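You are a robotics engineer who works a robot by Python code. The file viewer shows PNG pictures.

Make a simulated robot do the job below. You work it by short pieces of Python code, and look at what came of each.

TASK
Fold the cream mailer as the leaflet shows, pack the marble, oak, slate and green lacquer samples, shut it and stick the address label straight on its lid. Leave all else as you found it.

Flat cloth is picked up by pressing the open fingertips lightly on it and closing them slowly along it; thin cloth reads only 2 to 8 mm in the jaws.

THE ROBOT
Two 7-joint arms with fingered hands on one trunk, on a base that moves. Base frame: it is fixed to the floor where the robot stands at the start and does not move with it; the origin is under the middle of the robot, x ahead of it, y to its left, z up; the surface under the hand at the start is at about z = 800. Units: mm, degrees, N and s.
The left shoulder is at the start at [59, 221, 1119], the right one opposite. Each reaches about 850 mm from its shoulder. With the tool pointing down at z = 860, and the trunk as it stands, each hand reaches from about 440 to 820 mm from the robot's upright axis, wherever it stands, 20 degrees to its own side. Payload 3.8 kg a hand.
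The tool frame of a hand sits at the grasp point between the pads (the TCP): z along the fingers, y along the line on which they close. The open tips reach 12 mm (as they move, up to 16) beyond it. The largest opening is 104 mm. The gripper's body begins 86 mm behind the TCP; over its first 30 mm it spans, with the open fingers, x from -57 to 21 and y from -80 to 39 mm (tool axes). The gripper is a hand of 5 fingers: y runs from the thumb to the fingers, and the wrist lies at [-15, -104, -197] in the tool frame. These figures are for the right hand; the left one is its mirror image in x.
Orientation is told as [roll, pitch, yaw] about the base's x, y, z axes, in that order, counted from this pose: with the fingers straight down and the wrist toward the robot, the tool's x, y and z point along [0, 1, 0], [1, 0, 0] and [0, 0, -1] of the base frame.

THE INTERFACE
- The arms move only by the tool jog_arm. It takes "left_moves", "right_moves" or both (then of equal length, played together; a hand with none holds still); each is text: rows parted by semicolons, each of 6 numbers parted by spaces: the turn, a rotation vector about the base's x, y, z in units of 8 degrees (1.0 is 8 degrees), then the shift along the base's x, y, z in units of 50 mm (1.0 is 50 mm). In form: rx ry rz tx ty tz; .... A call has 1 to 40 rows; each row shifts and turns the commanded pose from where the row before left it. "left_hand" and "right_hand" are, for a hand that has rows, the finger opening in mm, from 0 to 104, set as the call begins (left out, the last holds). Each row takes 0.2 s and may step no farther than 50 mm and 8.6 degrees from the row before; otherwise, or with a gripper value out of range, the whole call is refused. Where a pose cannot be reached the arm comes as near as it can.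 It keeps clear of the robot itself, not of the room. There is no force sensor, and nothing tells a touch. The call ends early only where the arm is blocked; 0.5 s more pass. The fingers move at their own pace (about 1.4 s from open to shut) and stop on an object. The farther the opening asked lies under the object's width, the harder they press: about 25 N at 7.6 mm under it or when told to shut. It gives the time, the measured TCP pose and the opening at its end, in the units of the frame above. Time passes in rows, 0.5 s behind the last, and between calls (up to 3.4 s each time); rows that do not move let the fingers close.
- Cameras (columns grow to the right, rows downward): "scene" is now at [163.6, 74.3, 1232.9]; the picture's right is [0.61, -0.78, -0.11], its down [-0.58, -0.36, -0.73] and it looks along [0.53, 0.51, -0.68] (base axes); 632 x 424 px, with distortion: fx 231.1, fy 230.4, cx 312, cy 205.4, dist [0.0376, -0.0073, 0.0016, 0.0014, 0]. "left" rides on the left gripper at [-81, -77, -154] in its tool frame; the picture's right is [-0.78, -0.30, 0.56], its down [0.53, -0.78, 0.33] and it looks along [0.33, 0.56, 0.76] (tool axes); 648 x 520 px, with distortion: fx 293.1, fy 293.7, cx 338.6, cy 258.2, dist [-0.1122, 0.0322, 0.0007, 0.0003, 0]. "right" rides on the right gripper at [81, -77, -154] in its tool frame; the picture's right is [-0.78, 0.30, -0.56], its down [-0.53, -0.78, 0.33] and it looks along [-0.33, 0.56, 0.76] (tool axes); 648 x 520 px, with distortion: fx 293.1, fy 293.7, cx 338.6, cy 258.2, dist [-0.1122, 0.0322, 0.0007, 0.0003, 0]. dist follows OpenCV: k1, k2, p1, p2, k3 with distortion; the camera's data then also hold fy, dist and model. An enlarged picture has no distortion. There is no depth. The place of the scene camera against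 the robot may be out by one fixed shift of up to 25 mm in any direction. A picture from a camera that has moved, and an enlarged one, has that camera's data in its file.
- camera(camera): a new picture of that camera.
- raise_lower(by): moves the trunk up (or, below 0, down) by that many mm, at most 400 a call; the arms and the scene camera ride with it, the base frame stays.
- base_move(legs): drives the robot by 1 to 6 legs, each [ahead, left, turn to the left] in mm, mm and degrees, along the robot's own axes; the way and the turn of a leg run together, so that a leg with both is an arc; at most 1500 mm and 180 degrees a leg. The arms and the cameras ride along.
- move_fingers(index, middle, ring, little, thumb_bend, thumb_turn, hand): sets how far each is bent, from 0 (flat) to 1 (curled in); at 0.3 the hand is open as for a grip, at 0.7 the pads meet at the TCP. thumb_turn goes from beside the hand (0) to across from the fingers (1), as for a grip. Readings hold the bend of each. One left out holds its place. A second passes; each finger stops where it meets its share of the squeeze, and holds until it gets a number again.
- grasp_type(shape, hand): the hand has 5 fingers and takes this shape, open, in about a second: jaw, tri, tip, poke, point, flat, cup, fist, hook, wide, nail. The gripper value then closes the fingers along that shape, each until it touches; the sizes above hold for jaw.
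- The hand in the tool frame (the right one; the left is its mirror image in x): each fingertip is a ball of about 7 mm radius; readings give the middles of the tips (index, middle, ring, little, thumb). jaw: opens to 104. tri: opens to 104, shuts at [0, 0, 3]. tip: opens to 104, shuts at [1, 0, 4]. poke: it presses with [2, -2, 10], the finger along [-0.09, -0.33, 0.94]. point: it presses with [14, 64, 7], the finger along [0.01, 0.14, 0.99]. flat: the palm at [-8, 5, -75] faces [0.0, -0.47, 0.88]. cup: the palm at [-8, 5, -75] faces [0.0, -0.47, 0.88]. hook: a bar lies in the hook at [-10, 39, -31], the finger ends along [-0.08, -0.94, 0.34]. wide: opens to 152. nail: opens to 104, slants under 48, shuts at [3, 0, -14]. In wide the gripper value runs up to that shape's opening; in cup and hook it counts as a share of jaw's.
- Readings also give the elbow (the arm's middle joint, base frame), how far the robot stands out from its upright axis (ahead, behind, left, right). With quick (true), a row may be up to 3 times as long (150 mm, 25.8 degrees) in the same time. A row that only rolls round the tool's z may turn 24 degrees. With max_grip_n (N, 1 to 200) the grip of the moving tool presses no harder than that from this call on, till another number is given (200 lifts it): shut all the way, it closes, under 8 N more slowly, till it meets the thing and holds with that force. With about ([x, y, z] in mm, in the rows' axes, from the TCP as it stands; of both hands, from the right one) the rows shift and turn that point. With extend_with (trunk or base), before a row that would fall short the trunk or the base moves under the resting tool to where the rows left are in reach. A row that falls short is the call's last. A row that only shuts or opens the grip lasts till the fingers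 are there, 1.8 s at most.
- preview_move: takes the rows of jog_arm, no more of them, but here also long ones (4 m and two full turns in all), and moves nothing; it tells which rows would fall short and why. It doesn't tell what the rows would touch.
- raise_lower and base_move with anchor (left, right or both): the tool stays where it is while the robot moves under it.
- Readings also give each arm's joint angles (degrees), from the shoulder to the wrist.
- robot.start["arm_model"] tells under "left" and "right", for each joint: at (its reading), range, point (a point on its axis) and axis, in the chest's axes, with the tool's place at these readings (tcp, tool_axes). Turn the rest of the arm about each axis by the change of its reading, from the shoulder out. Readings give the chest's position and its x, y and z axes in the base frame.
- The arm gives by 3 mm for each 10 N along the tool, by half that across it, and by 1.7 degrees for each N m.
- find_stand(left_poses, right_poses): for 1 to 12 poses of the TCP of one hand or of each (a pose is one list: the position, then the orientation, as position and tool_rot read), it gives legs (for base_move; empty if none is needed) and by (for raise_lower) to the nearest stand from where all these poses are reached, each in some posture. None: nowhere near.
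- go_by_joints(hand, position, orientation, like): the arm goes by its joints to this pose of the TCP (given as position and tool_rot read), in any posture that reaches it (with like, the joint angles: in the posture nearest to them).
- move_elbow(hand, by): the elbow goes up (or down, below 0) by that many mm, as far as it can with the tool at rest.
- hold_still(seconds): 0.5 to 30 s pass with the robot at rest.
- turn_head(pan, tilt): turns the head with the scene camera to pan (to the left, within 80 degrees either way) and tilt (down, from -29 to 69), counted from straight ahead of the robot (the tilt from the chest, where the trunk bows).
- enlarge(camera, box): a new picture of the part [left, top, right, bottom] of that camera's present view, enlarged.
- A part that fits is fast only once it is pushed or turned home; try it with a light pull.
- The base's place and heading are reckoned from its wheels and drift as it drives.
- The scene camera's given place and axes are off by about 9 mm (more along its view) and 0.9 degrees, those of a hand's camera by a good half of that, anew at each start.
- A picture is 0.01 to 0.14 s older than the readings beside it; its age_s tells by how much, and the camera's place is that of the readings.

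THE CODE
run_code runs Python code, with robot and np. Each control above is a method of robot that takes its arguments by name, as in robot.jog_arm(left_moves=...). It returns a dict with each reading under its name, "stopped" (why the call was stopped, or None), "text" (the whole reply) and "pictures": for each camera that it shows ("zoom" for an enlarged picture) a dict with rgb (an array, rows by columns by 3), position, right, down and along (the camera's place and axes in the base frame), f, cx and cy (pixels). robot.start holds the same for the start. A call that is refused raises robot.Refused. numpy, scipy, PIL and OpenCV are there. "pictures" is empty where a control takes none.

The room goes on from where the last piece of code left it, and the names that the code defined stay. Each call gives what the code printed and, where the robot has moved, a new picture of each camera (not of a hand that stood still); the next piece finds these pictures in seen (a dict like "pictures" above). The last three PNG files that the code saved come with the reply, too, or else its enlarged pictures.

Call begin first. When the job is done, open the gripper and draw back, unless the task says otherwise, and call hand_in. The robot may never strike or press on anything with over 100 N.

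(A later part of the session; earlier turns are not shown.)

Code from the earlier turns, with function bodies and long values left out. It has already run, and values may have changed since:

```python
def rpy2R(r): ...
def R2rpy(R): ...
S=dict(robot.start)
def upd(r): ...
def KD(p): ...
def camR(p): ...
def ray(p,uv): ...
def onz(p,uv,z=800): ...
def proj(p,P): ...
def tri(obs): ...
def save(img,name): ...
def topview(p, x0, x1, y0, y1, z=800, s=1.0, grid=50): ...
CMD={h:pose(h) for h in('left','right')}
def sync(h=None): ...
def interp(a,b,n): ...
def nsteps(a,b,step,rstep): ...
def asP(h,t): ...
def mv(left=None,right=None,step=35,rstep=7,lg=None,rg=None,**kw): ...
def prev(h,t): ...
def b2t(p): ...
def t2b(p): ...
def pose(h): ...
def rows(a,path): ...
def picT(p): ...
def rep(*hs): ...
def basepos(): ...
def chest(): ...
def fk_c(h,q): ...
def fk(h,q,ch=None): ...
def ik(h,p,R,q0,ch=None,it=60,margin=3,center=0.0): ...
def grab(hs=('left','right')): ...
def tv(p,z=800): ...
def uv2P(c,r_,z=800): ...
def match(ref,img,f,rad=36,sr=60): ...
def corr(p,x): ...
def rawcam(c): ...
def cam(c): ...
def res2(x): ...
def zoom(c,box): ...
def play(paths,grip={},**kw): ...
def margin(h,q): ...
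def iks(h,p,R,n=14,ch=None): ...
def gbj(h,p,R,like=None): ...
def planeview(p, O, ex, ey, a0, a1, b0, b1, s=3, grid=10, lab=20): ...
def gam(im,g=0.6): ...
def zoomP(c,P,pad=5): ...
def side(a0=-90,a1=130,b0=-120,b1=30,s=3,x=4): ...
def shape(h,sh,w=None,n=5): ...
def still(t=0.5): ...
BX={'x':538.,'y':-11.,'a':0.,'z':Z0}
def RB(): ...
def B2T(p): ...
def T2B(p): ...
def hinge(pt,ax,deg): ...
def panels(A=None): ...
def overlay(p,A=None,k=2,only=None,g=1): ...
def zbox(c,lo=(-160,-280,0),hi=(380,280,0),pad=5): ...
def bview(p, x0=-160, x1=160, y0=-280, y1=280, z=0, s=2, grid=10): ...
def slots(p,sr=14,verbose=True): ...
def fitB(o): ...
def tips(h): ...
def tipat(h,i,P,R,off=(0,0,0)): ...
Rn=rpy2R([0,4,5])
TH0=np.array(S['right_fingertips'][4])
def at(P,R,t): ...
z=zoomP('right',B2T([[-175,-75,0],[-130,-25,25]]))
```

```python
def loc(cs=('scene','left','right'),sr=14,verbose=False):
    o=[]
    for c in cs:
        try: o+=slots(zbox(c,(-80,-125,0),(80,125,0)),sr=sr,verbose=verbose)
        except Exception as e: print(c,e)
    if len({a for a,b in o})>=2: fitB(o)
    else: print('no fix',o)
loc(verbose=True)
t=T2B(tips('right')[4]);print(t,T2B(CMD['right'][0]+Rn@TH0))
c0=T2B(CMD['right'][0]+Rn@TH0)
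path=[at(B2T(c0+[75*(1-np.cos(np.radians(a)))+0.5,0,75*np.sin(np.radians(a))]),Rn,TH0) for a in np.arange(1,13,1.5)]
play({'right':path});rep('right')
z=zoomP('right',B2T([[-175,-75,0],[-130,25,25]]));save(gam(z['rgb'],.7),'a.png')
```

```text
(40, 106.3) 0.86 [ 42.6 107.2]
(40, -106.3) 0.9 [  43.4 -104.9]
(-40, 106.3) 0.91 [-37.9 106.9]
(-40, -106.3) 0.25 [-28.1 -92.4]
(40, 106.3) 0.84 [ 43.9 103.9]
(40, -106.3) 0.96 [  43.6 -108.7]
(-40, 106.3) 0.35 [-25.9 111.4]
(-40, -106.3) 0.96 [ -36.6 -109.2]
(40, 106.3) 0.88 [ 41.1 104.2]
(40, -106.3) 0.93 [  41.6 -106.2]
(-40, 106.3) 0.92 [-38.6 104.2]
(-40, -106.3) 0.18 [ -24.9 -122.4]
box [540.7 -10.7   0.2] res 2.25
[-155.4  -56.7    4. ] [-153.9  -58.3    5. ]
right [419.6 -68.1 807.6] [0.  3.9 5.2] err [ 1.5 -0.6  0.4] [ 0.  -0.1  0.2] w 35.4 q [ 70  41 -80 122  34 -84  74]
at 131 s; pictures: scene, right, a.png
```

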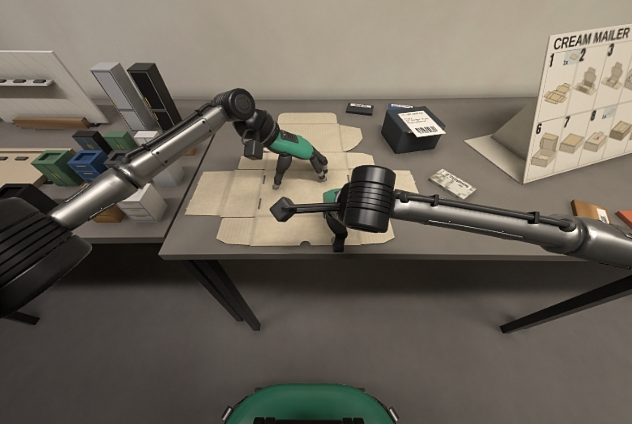

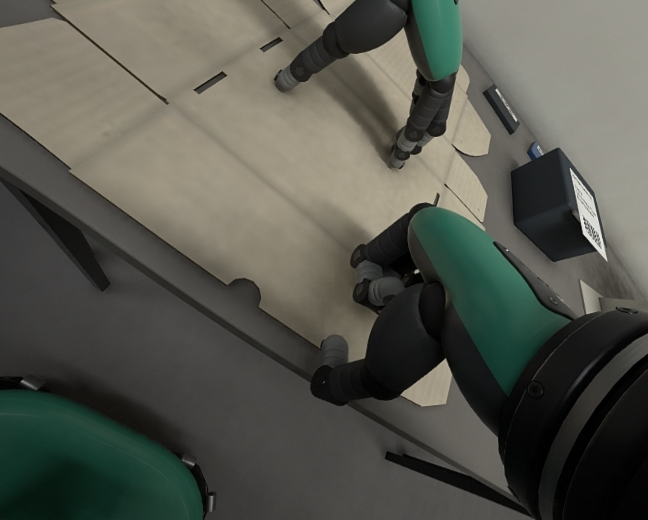

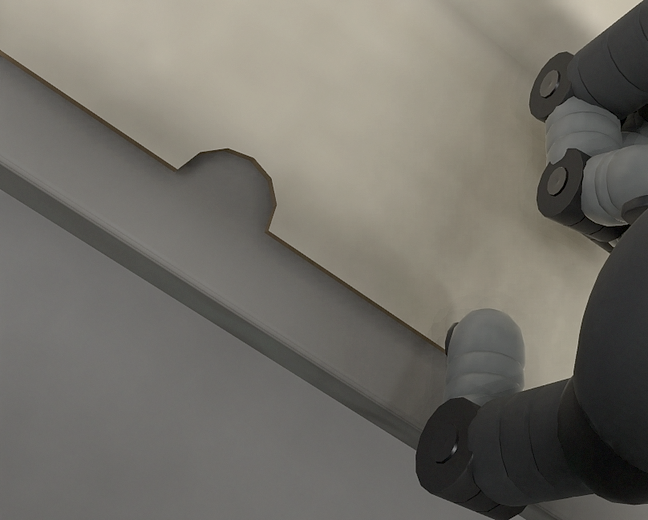

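```python
save(overlay(z,only=['F']),'a.png')
z2=zbox('scene',(-160,-200,0),(0,200,0));save(overlay(z2),'b.png')
```

```text
at 131 s; pictures: a.png, b.png
```

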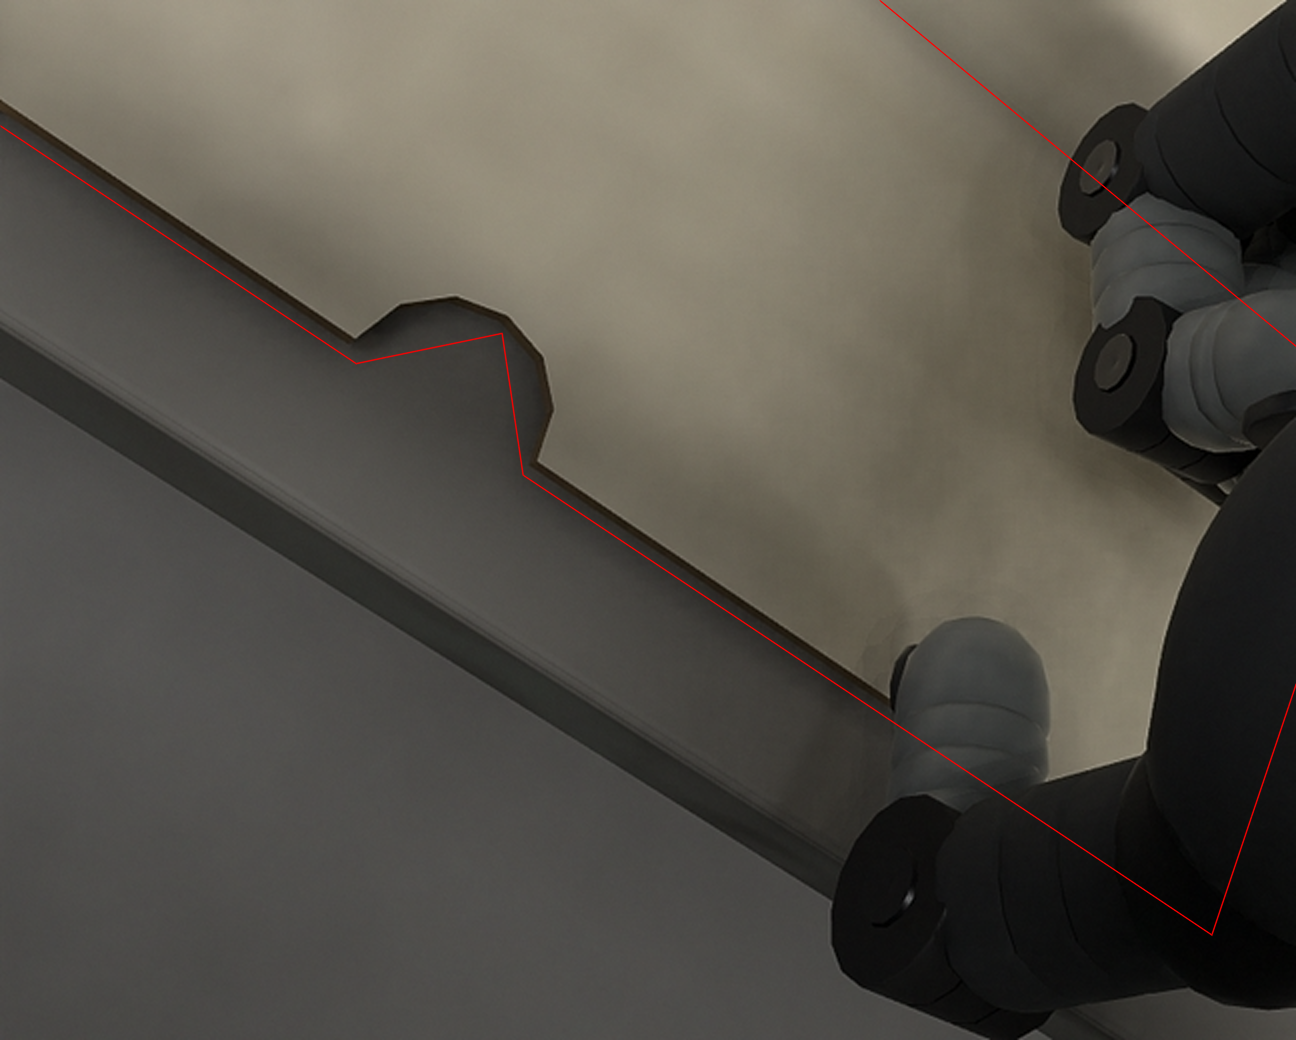

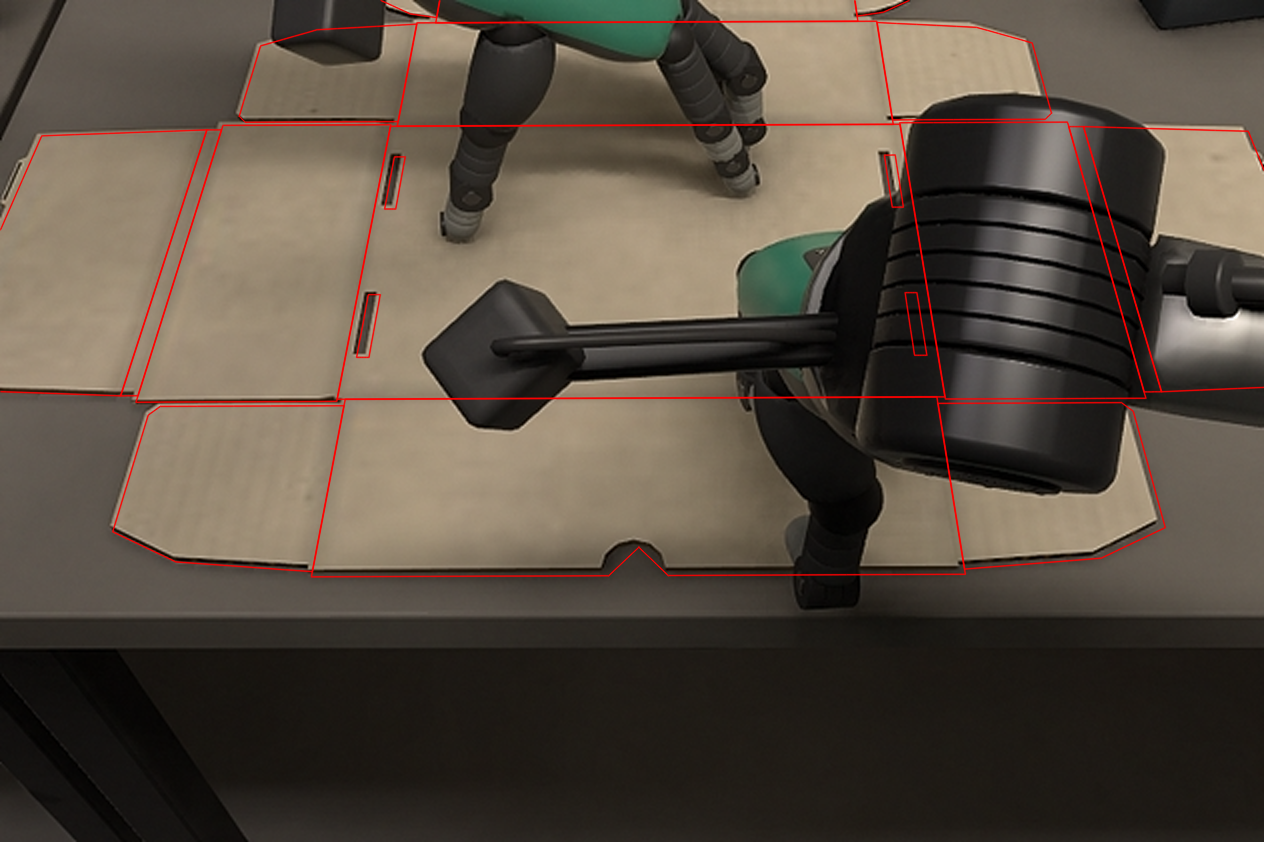

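```python
def yp(yaw,pitch,roll=0): return rpy2R([roll,pitch,yaw])
mv(right=(CMD['right'][0]+[-10,-30,60],None))
loc(('scene','right'),verbose=True)
print(prev('right',([420,-200,850],yp(55,-50))))
```

```text
right [408.6 -96.6 867.5] [0.  3.9 5.2] err [0.5 0.9 0.3] [ 0.  -0.1  0.2] w 35.4 q [ 74  48 -74 130  43 -88  72]
(40, 106.3) 0.86 [ 42.1 108.2]
(40, -106.3) 0.24 [ 53.6 -96.2]
(-40, 106.3) 0.9 [-38.4 108.2]
(-40, -106.3) 0.33 [-41.4 -95.2]
(40, 106.3) 0.87 [ 40.1 105.9]
(40, -106.3) 0.92 [  40.1 -105.4]
(-40, 106.3) 0.91 [-40.1 105.7]
(-40, -106.3) 0.54 [ -40.4 -105.4]
box [541.3  -9.9   0.1] res 1.49
every row is in reach
right fingertips at the last pose, as now bent (base frame): [[331.0, 238.0, 884.0], [347.0, 243.0, 877.0], [360.0, 230.0, 880.0], [369.0, 222.0, 884.0], [340.0, 253.0, 837.0]]
at 132 s; pictures: scene, right, 199_zoom.png, 201_zoom.png
```

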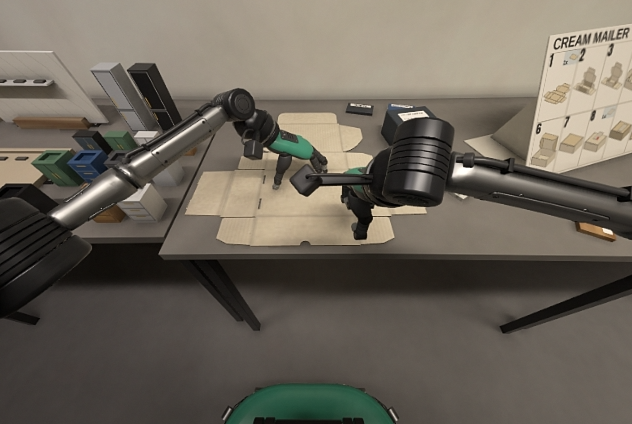

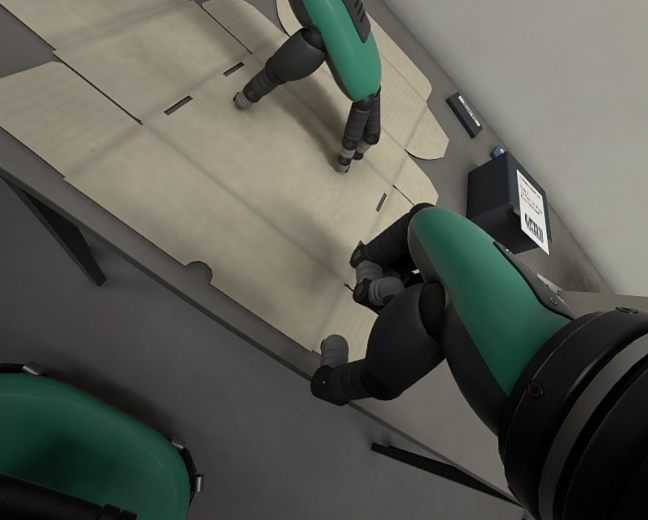

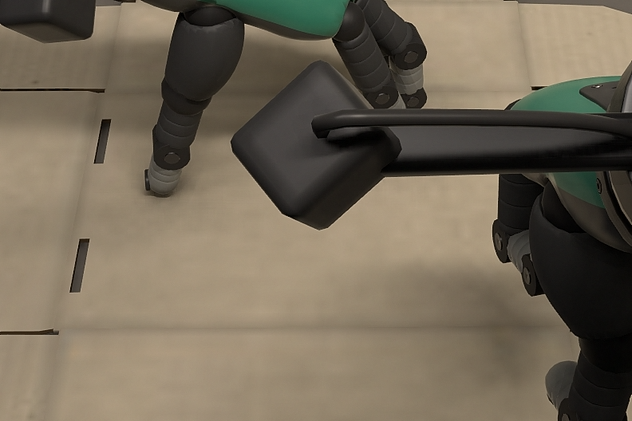

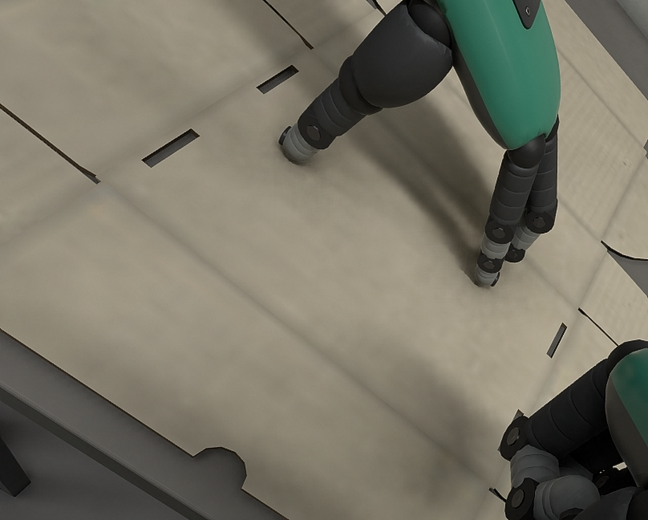

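```python
mv(right=([420,-170,865],yp(45,-50)))
z=zoomP('right',B2T([[-160,-120,-5],[-140,0,10],[-160,0,-5],[-140,-120,10]]));save(gam(z['rgb'],.7),'a.png')
z=zoomP('right',B2T([[-160,100,-5],[-70,270,10],[-160,270,-5],[-70,100,10]]));save(gam(z['rgb'],.7),'b.png')
```

```text
right [ 421.1 -170.1  864.5] [ -0.4 -49.9  45.2] err [ 1.1 -0.1 -0.5] [-0.3 -0.1 -0.1] w 35.4 q [-15  63  -6 126  -8  12  57]
at 135 s; pictures: scene, right, a.png, b.png
```

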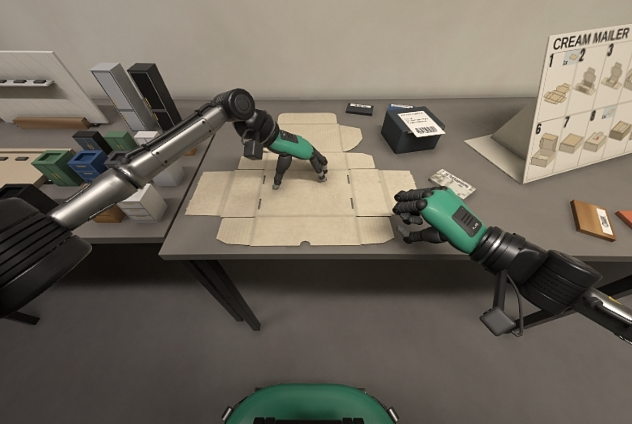

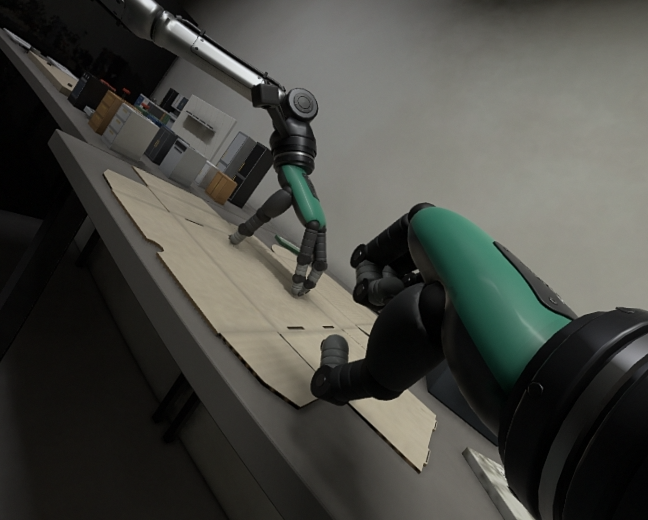

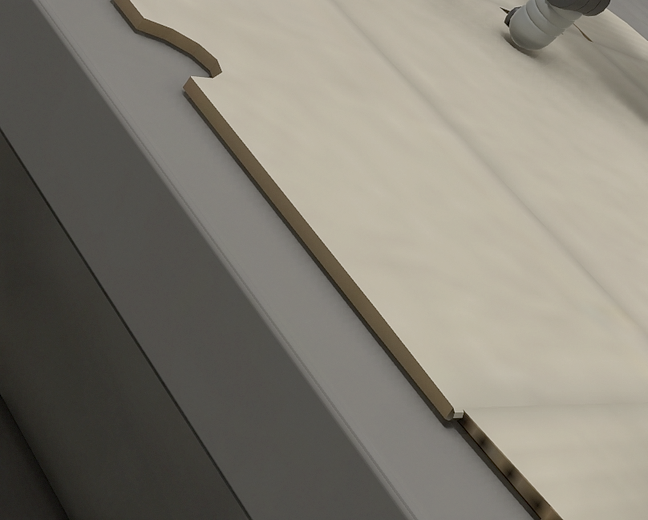

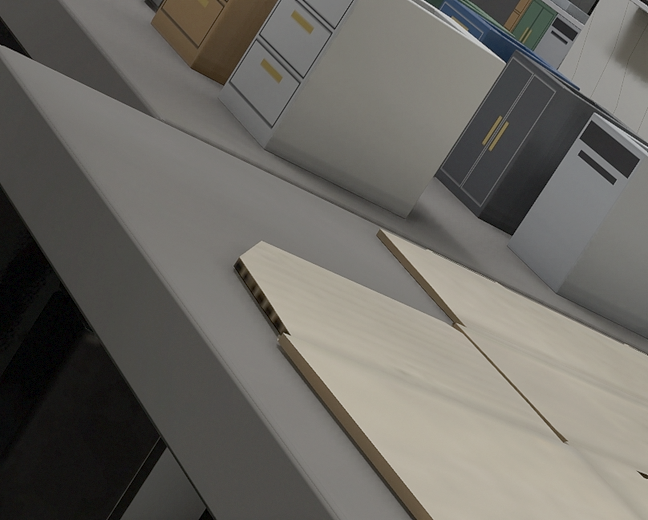

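```python
mv(right=([410,-100,865],yp(10,0)))
mv(left=(CMD['left'][0]+[0,0,-2],None))
Rn=rpy2R([0,-1,5])
mv(right=at(B2T([-162,-60,14]),Rn,TH0),step=15)
for z in(8,6.5,5,4):
    mv(right=at(B2T([-161,-60,z]),Rn,TH0)); print(z,T2B(tips('right')[4]),S['right_fingertips'][4])
for x in(-158,-156,-154):
    mv(right=at(B2T([x,-60,4.5]),Rn,TH0),step=1); print(x,T2B(tips('right')[4]),S['right_fingertips'][4])
za=zoomP('right',B2T([[-175,-75,0],[-130,-25,25]]));save(gam(za['rgb'],.7),'a.png')
```

```text
right [411.5 -99.6 864.3] [-0.1  0.1  9.7] err [ 1.5  0.4 -0.7] [-0.1  0.1 -0.3] w 35.4 q [ 44  40 -47 133  28 -94  51]
left [564.1   5.7 812.6] [  0.   -0.9 -75. ] err [1.1 0.4 3.9] [-0.9 -0.2  0. ] w 102.9 q [ 68  22 -56  71  79 -67 -41]
right [409.8 -68.8 805.5] [-0.1 -1.1  4.9] err [ 0.1 -0.9  1.7] [-0.1 -0.1 -0.1] w 35.4 q [ 41  34 -56 127  14 -91  59]
right [411.  -68.8 799. ] [-0.1 -1.1  4.9] err [ 0.3 -0.9  1.2] [-0.1 -0.1 -0.1] w 35.4 q [ 40  34 -56 126  13 -90  59]
8 [-159.4  -60.9    9.2] [0.3, -28.8, -14.9]
right [411.  -67.4 796.7] [-0.1 -1.1  4.9] err [0.3 0.5 0.4] [-0.1 -0.1 -0.1] w 35.4 q [ 40  34 -56 126  13 -90  59]
6.5 [-159.3  -59.5    6.9] [0.3, -28.8, -14.9]
right [411.8 -68.2 795.6] [-0.1 -1.1  4.9] err [ 1.1 -0.3  0.8] [-0.1 -0.1 -0.1] w 35.4 q [ 40  34 -56 126  13 -89  59]
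5 [-158.5  -60.3    5.8] [0.3, -28.8, -14.9]
right [411.  -68.9 794.4] [-0.1 -1.1  4.9] err [ 0.2 -1.   0.6] [-0.1 -0.1 -0.1] w 35.4 q [ 40  35 -56 126  13 -89  59]
4 [-159.4  -61.     4.6] [0.3, -28.8, -14.9]
right [414.  -69.9 795. ] [-0.1 -1.1  4.9] err [ 0.3 -2.   0.7] [-0.1 -0.1 -0.1] w 35.4 q [ 40  34 -56 125  13 -89  59]
-158 [-156.3  -62.     5.2] [0.3, -28.8, -14.9]
right [415.5 -69.3 793. ] [-0.1 -1.   4.8] err [-0.2 -1.4 -1.3] [-0.1 -0.  -0.2] w 35.4 q [ 40  34 -56 125  13 -89  58]
-156 [-154.8  -61.3    3.2] [0.3, -28.8, -14.9]
right [416.6 -67.9 793.9] [-0.  -1.1  4.9] err [-1.1  0.  -0.4] [ 0.  -0.1 -0.1] w 35.6 q [ 40  34 -56 125  13 -89  58]
-154 [-156.7  -59.1    3.9] [1.4, -31.7, -14.8]
at 144 s; pictures: scene, right, a.png
```

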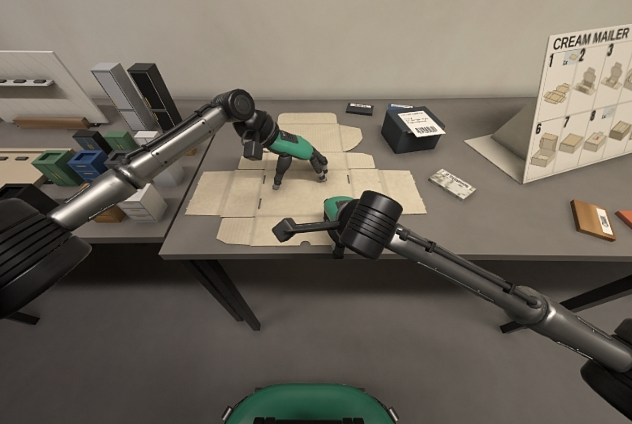

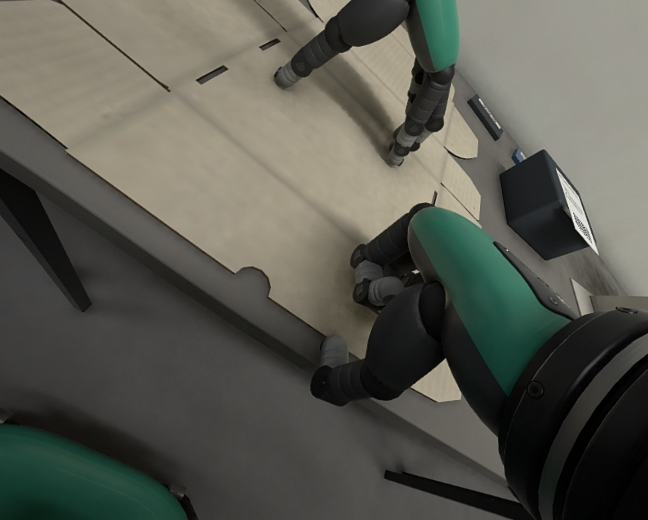

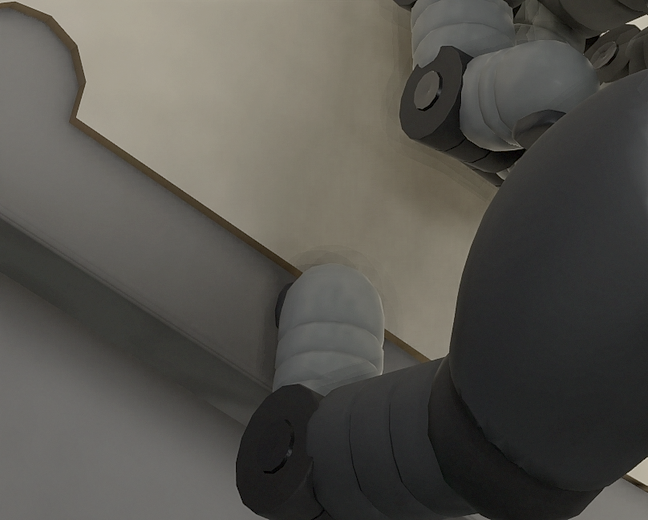

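```python
zA=zbox('scene',(-165,20,0),(-70,200,10))
c0=T2B(CMD['right'][0]+Rn@TH0)
path=[at(B2T(c0+[0.15*k,0,1.0*k]),Rn,TH0) for k in range(1,10)]
play({'right':path});rep('right');print(T2B(tips('right')[4]),S['right_fingertips'][4])
zB=zbox('scene',(-165,20,0),(-70,200,10))
save(np.hstack([zA['rgb'],zB['rgb']]),'a.png')
zb=zoomP('right',B2T([[-175,-75,0],[-130,-25,25]]));save(gam(zb['rgb'],.7),'b.png')
```

```text
right [416.9 -68.6 802.1] [ 0.  -1.2  4.9] err [-2.2 -0.7 -1.2] [ 0.  -0.2 -0.1] w 36.6 q [ 41  34 -56 125  14 -90  58]
[-156.1  -60.1   11.1] [1.1, -31.4, -13.8]
at 146 s; pictures: scene, right, a.png, b.png
```

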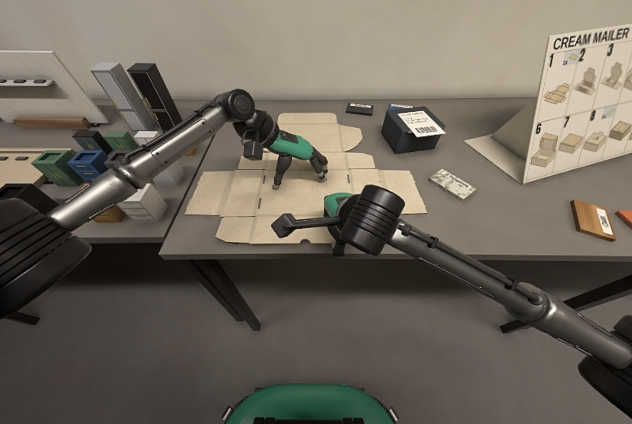

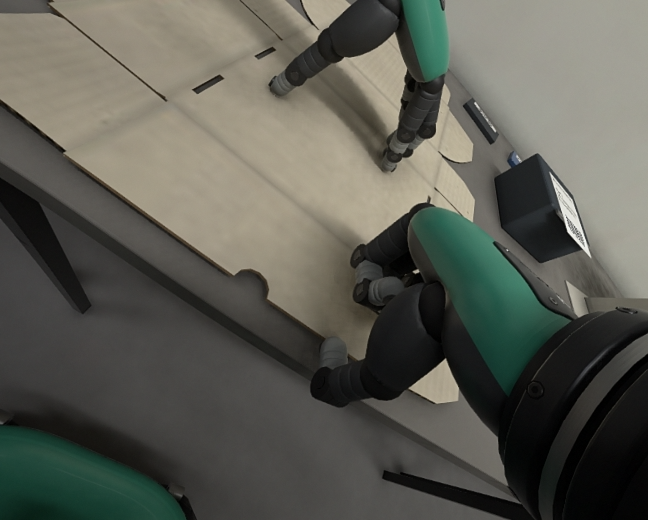

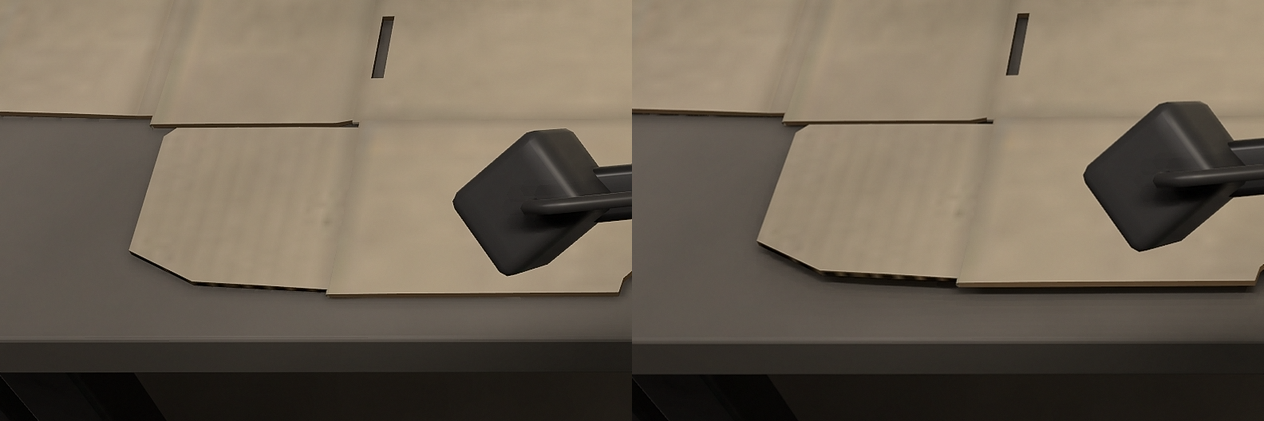

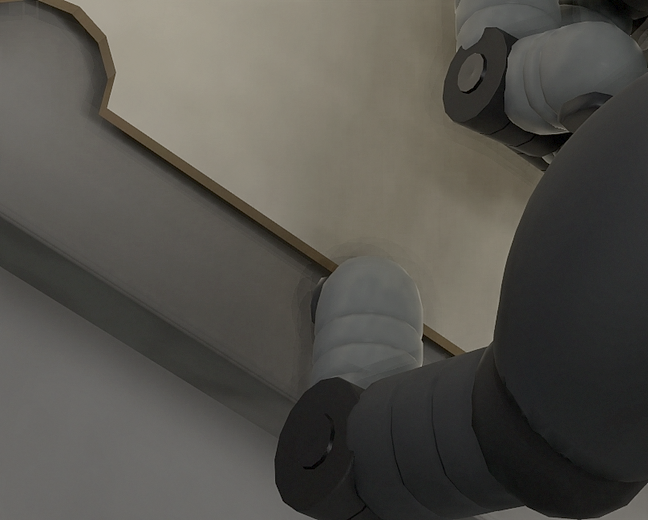

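```python
c0=T2B(CMD['right'][0]+Rn@TH0);a0=5.
def e_(a): return np.array([-75*np.cos(np.radians(a)),0,75*np.sin(np.radians(a))])
path=[at(B2T(c0+e_(a)-e_(a0)),Rn,TH0) for a in np.arange(7,31,2)]
play({'right':path});rep('right');print(T2B(tips('right')[4]),S['right_fingertips'][4])
save(overlay(zbox('scene',(-165,-200,0),(80,200,60)),{'F':29}),'a.png')
```

```text
right [424.5 -69.2 832.8] [ 0.  -1.2  4.9] err [-3.6 -1.4 -0.3] [ 0.  -0.2 -0.1] w 37.4 q [ 44  32 -53 126  17 -94  56]
[-149.   -61.2   42.1] [0.7, -32.0, -14.2]
at 149 s; pictures: scene, right, left, a.png
```

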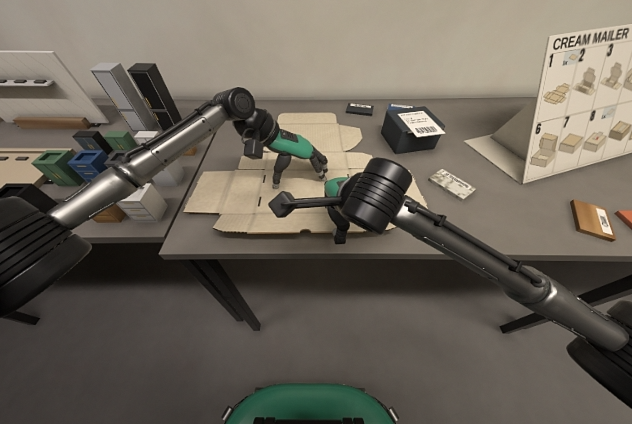

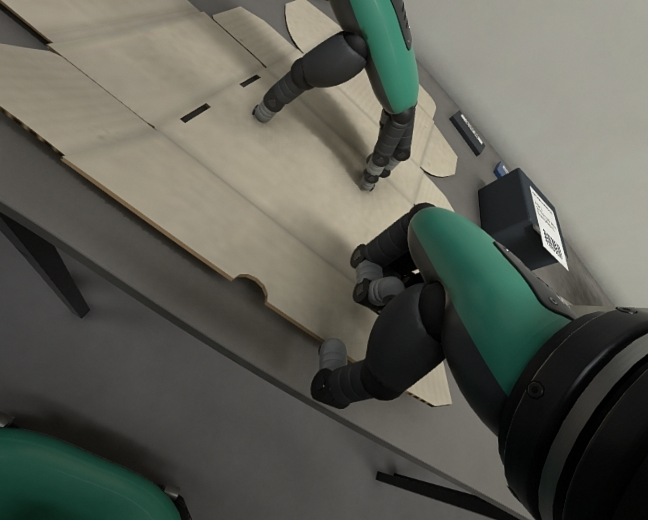

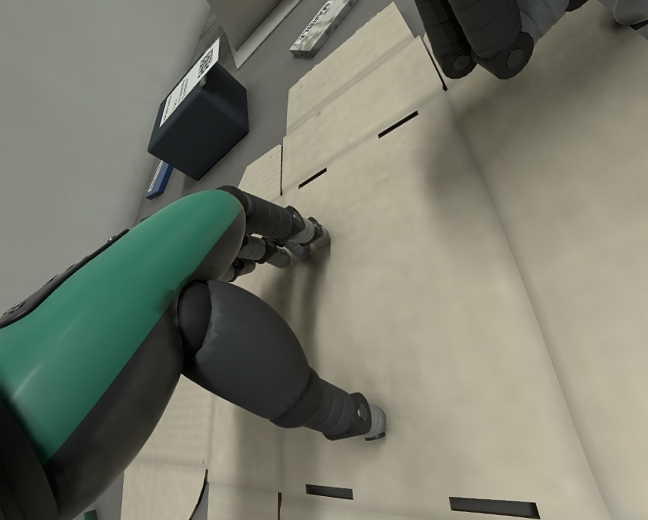

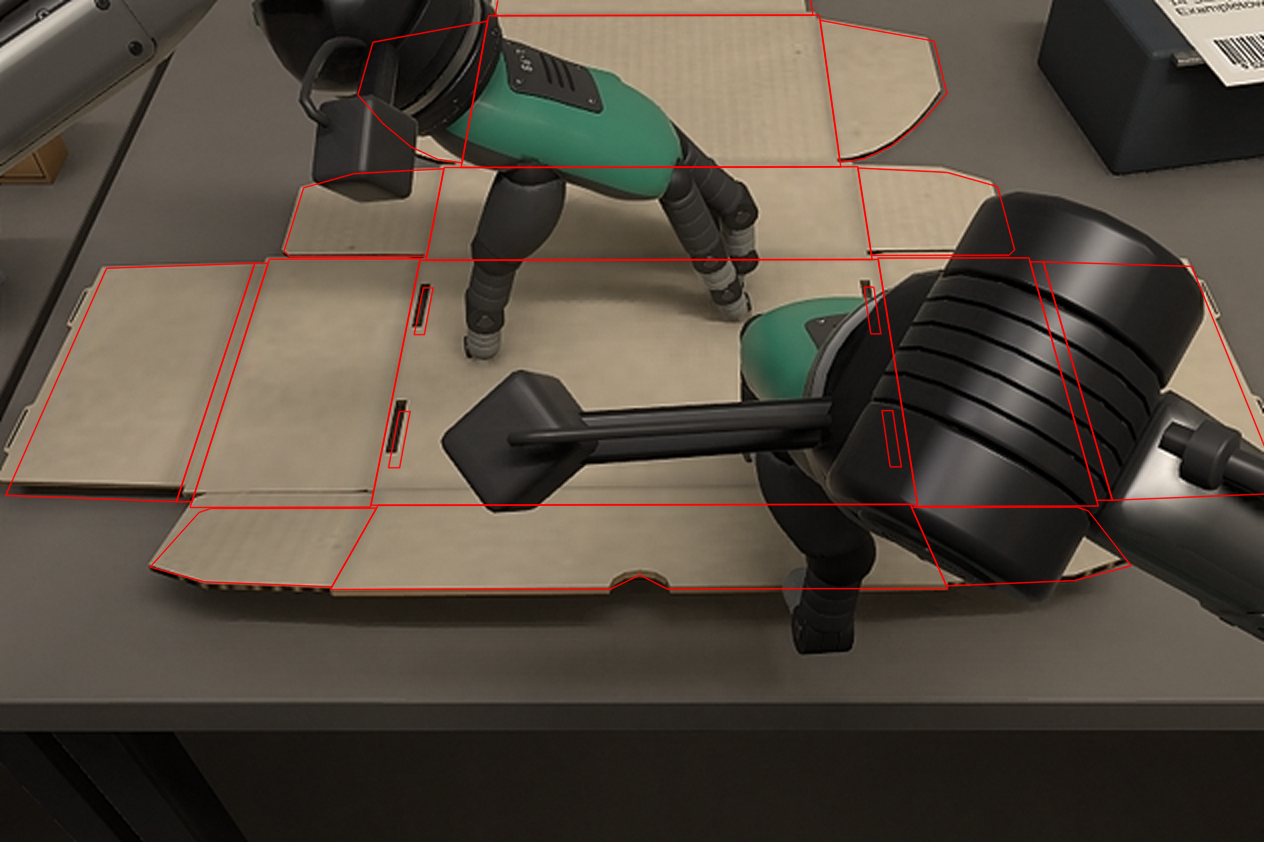

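```python
rep();print(S['left_fingertips'],S['left_bend']);print(T2B(tips('left')))
save(overlay(zbox('left',(-160,-280,0),(80,60,40)),{'F':29}),'a.png')
save(overlay(cam('right'),{'F':29}),'b.png')
```

```text
left [563.4   5.8 815.1] [  0.1  -0.6 -74.7] err [0.4 0.4 6.4] [-0.6 -0.3  0.3] w 96.7 q [ 68  22 -56  71  79 -68 -40]
right [424.5 -69.2 832.8] [ 0.  -1.2  4.9] err [-3.6 -1.4 -0.3] [ 0.  -0.2 -0.1] w 37.4 q [ 44  32 -53 126  17 -94  56]
[[-5.7, 58.3, 2.2], [10.8, 60.7, 3.8], [28.1, 60.1, 0.2], [43.2, 56.9, -18.8], [0.6, -59.2, 1.2]] [0.3, 0.29, 0.3, 0.3, 0.36, 0.97]
[[ 32.  -42.1   9.3]
 [ 48.6 -40.1   7.8]
 [ 65.1 -34.9  11.4]
 [ 78.7 -27.7  30.4]
 [  7.2  72.9   9.1]]
at 152 s; pictures: a.png, b.png
```

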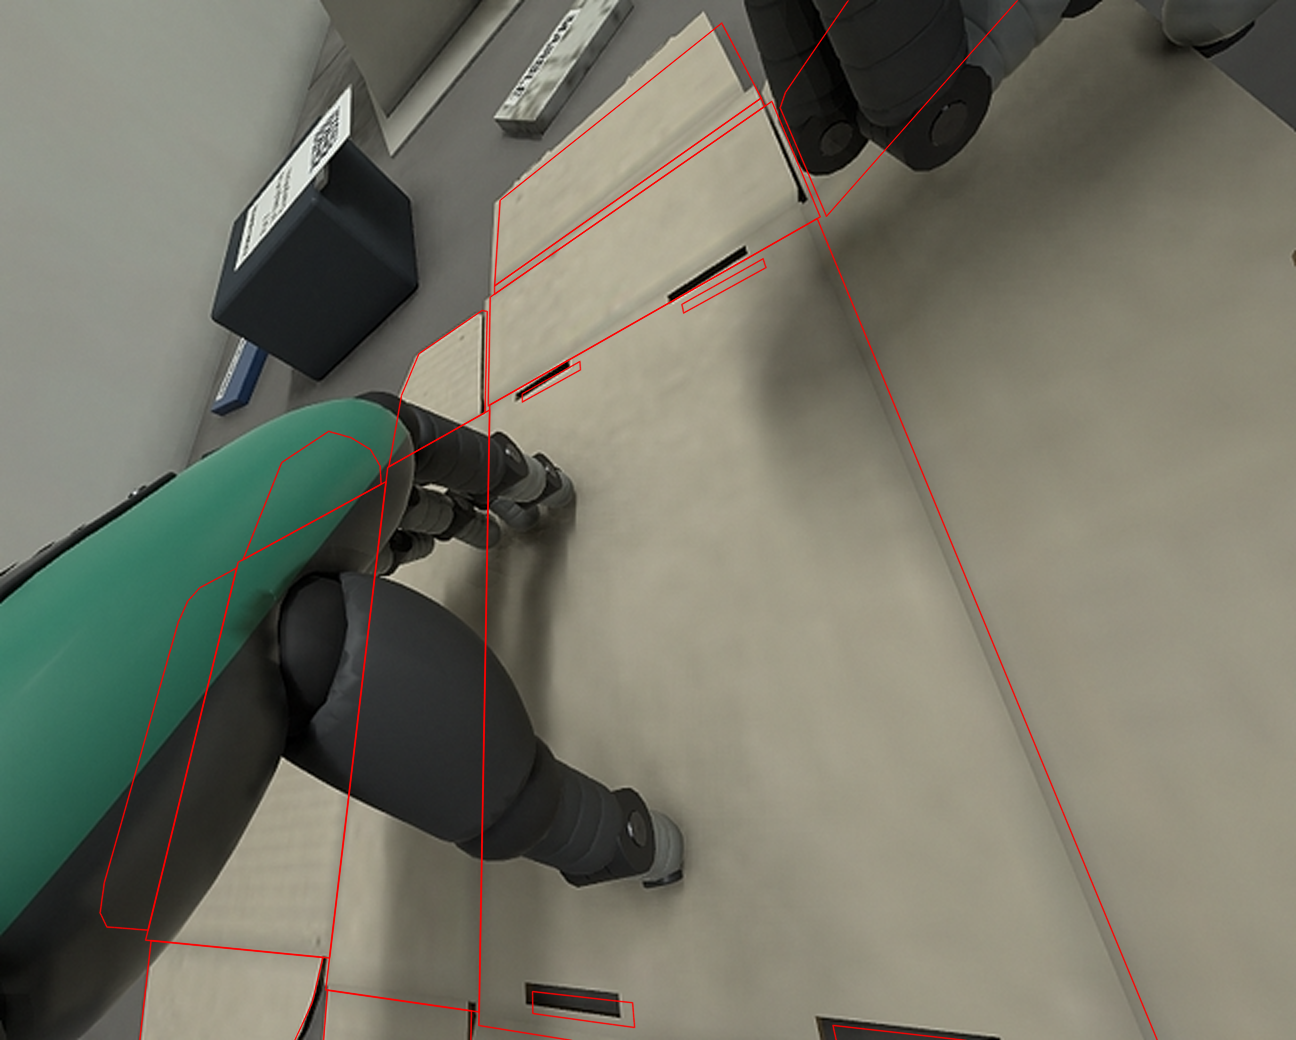

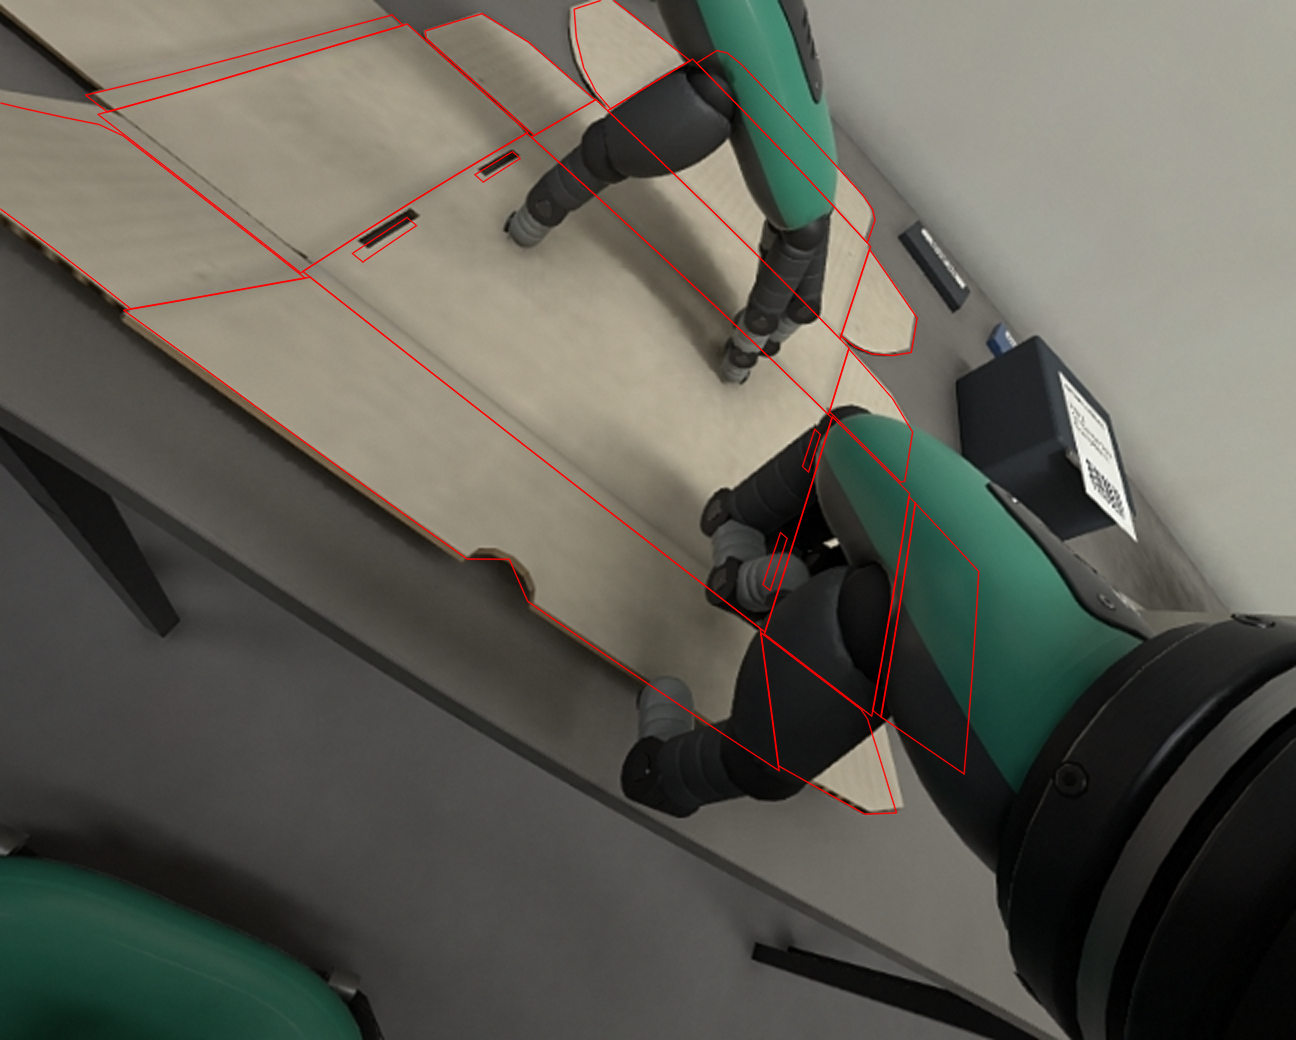

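```python
c0=T2B(CMD['right'][0]+Rn@TH0);print(c0)
hc=np.array([-74.5,c0[1],-1.5]);d=c0-hc;r0=np.hypot(d[0],d[2]);a0=np.degrees(np.arctan2(d[2],-d[0]));print(r0,a0)
path=[]
for k,a in enumerate(np.arange(a0+2,64,2)):
    rr=r0+(78-r0)*min(1,(k+1)/7)
    path.append(at(B2T(hc+rr/75*e_(a)),Rn,TH0))
play({'right':path});rep();print(T2B(tips('right')[4]),S['right_fingertips'][4])
save(overlay(zbox('scene',(-165,-200,0),(80,200,60)),{'F':60}),'a.png')
```

```text
[-143.5  -60.    43.3]
82.30792485814378 32.99662357147657
left [563.9   5.6 814.4] [  0.   -1.1 -75. ] err [0.8 0.2 5.7] [-1.1 -0.3 -0. ] w 97.0 q [ 68  22 -56  71  79 -67 -41]
right [460.7 -67.4 859.8] [ 0.1 -1.2  4.9] err [-1.1  0.5  2. ] [ 0.1 -0.2 -0.1] w 37.0 q [ 49  30 -50 120  21 -95  52]
[-113.3  -58.2   68.8] [1.9, -32.3, -13.9]
at 158 s; pictures: scene, right, a.png
```

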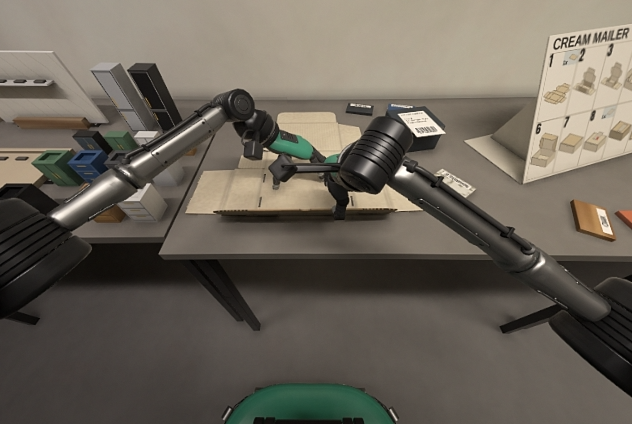

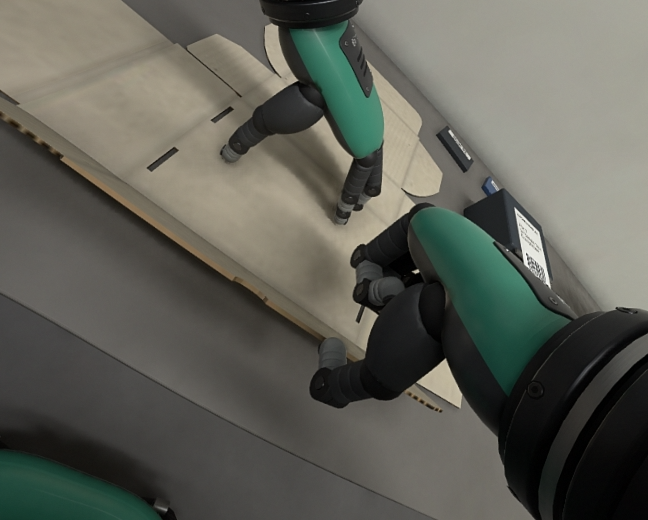

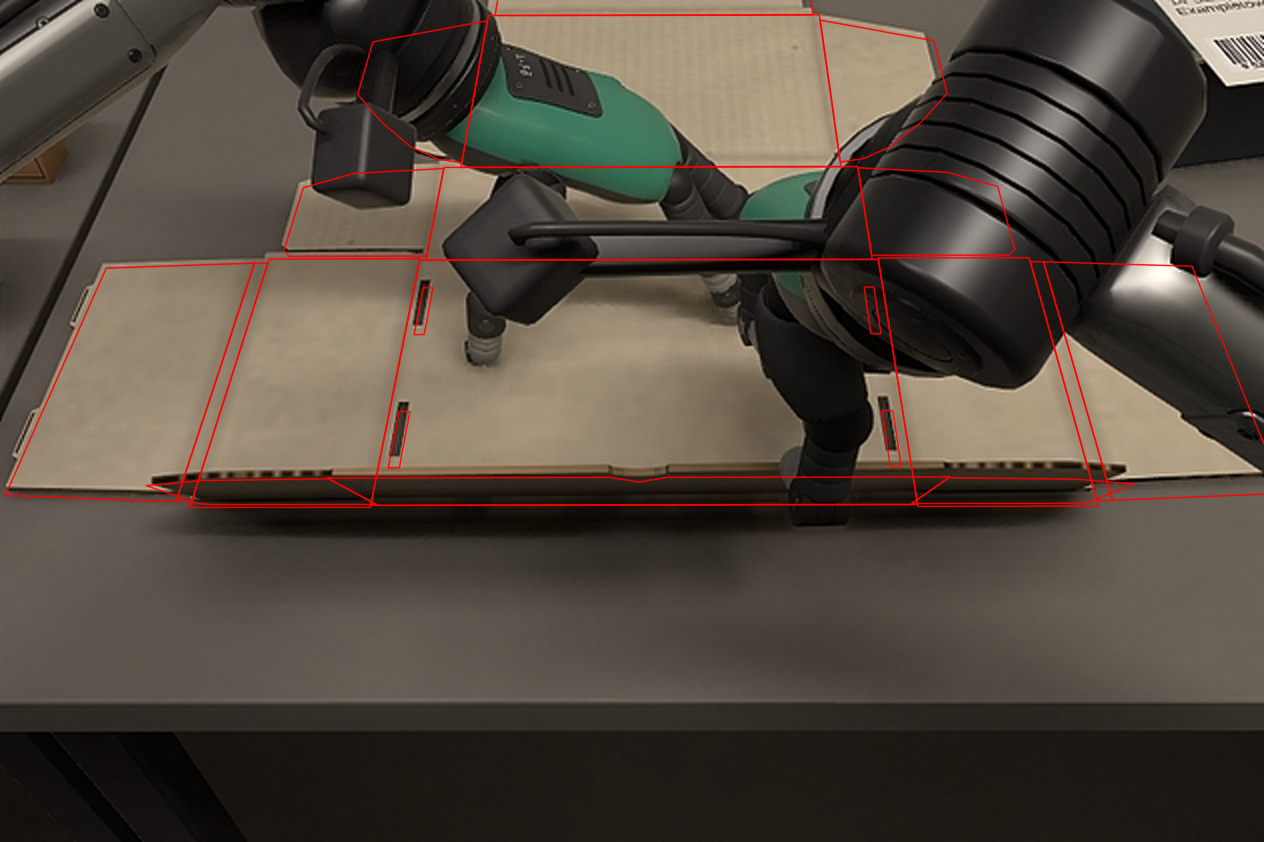

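```python
mv(right=at(B2T([-145,-60,60]),Rn,TH0),step=4)
mv(right=at(B2T([-175,-90,90]),Rn,TH0),step=15)
still(1)
loc(('scene','right'),verbose=True)
save(overlay(zbox('scene',(-165,-200,0),(80,200,60)),{'F':40}),'a.png')
```

```text
right [427.  -67.5 850.7] [ 0.1 -1.1  4.9] err [0.3 0.4 0.9] [ 0.1 -0.1 -0.1] w 35.2 q [ 46  32 -52 127  19 -96  56]
right [395.  -99.1 881.6] [-0.1 -1.2  4.8] err [-1.7 -1.2  1.8] [-0.1 -0.2 -0.2] w 35.2 q [  44   38  -47  136   24 -101   56]
(40, 106.3) 0.86 [ 45.6 107.9]
(40, -106.3) 0.42 [ 23.9 -97.2]
(-40, 106.3) 0.91 [-35.1 106.7]
(-40, -106.3) 0.37 [-50.4 -99.7]
(40, 106.3) 0.88 [ 42.4 105.4]
(40, -106.3) 0.92 [  45.1 -105.2]
(-40, 106.3) 0.91 [-37.6 104.4]
(-40, -106.3) 0.91 [ -34.9 -106.2]
box [545.8  -9.8   0.5] res 1.89
at 166 s; pictures: scene, right, a.png
```

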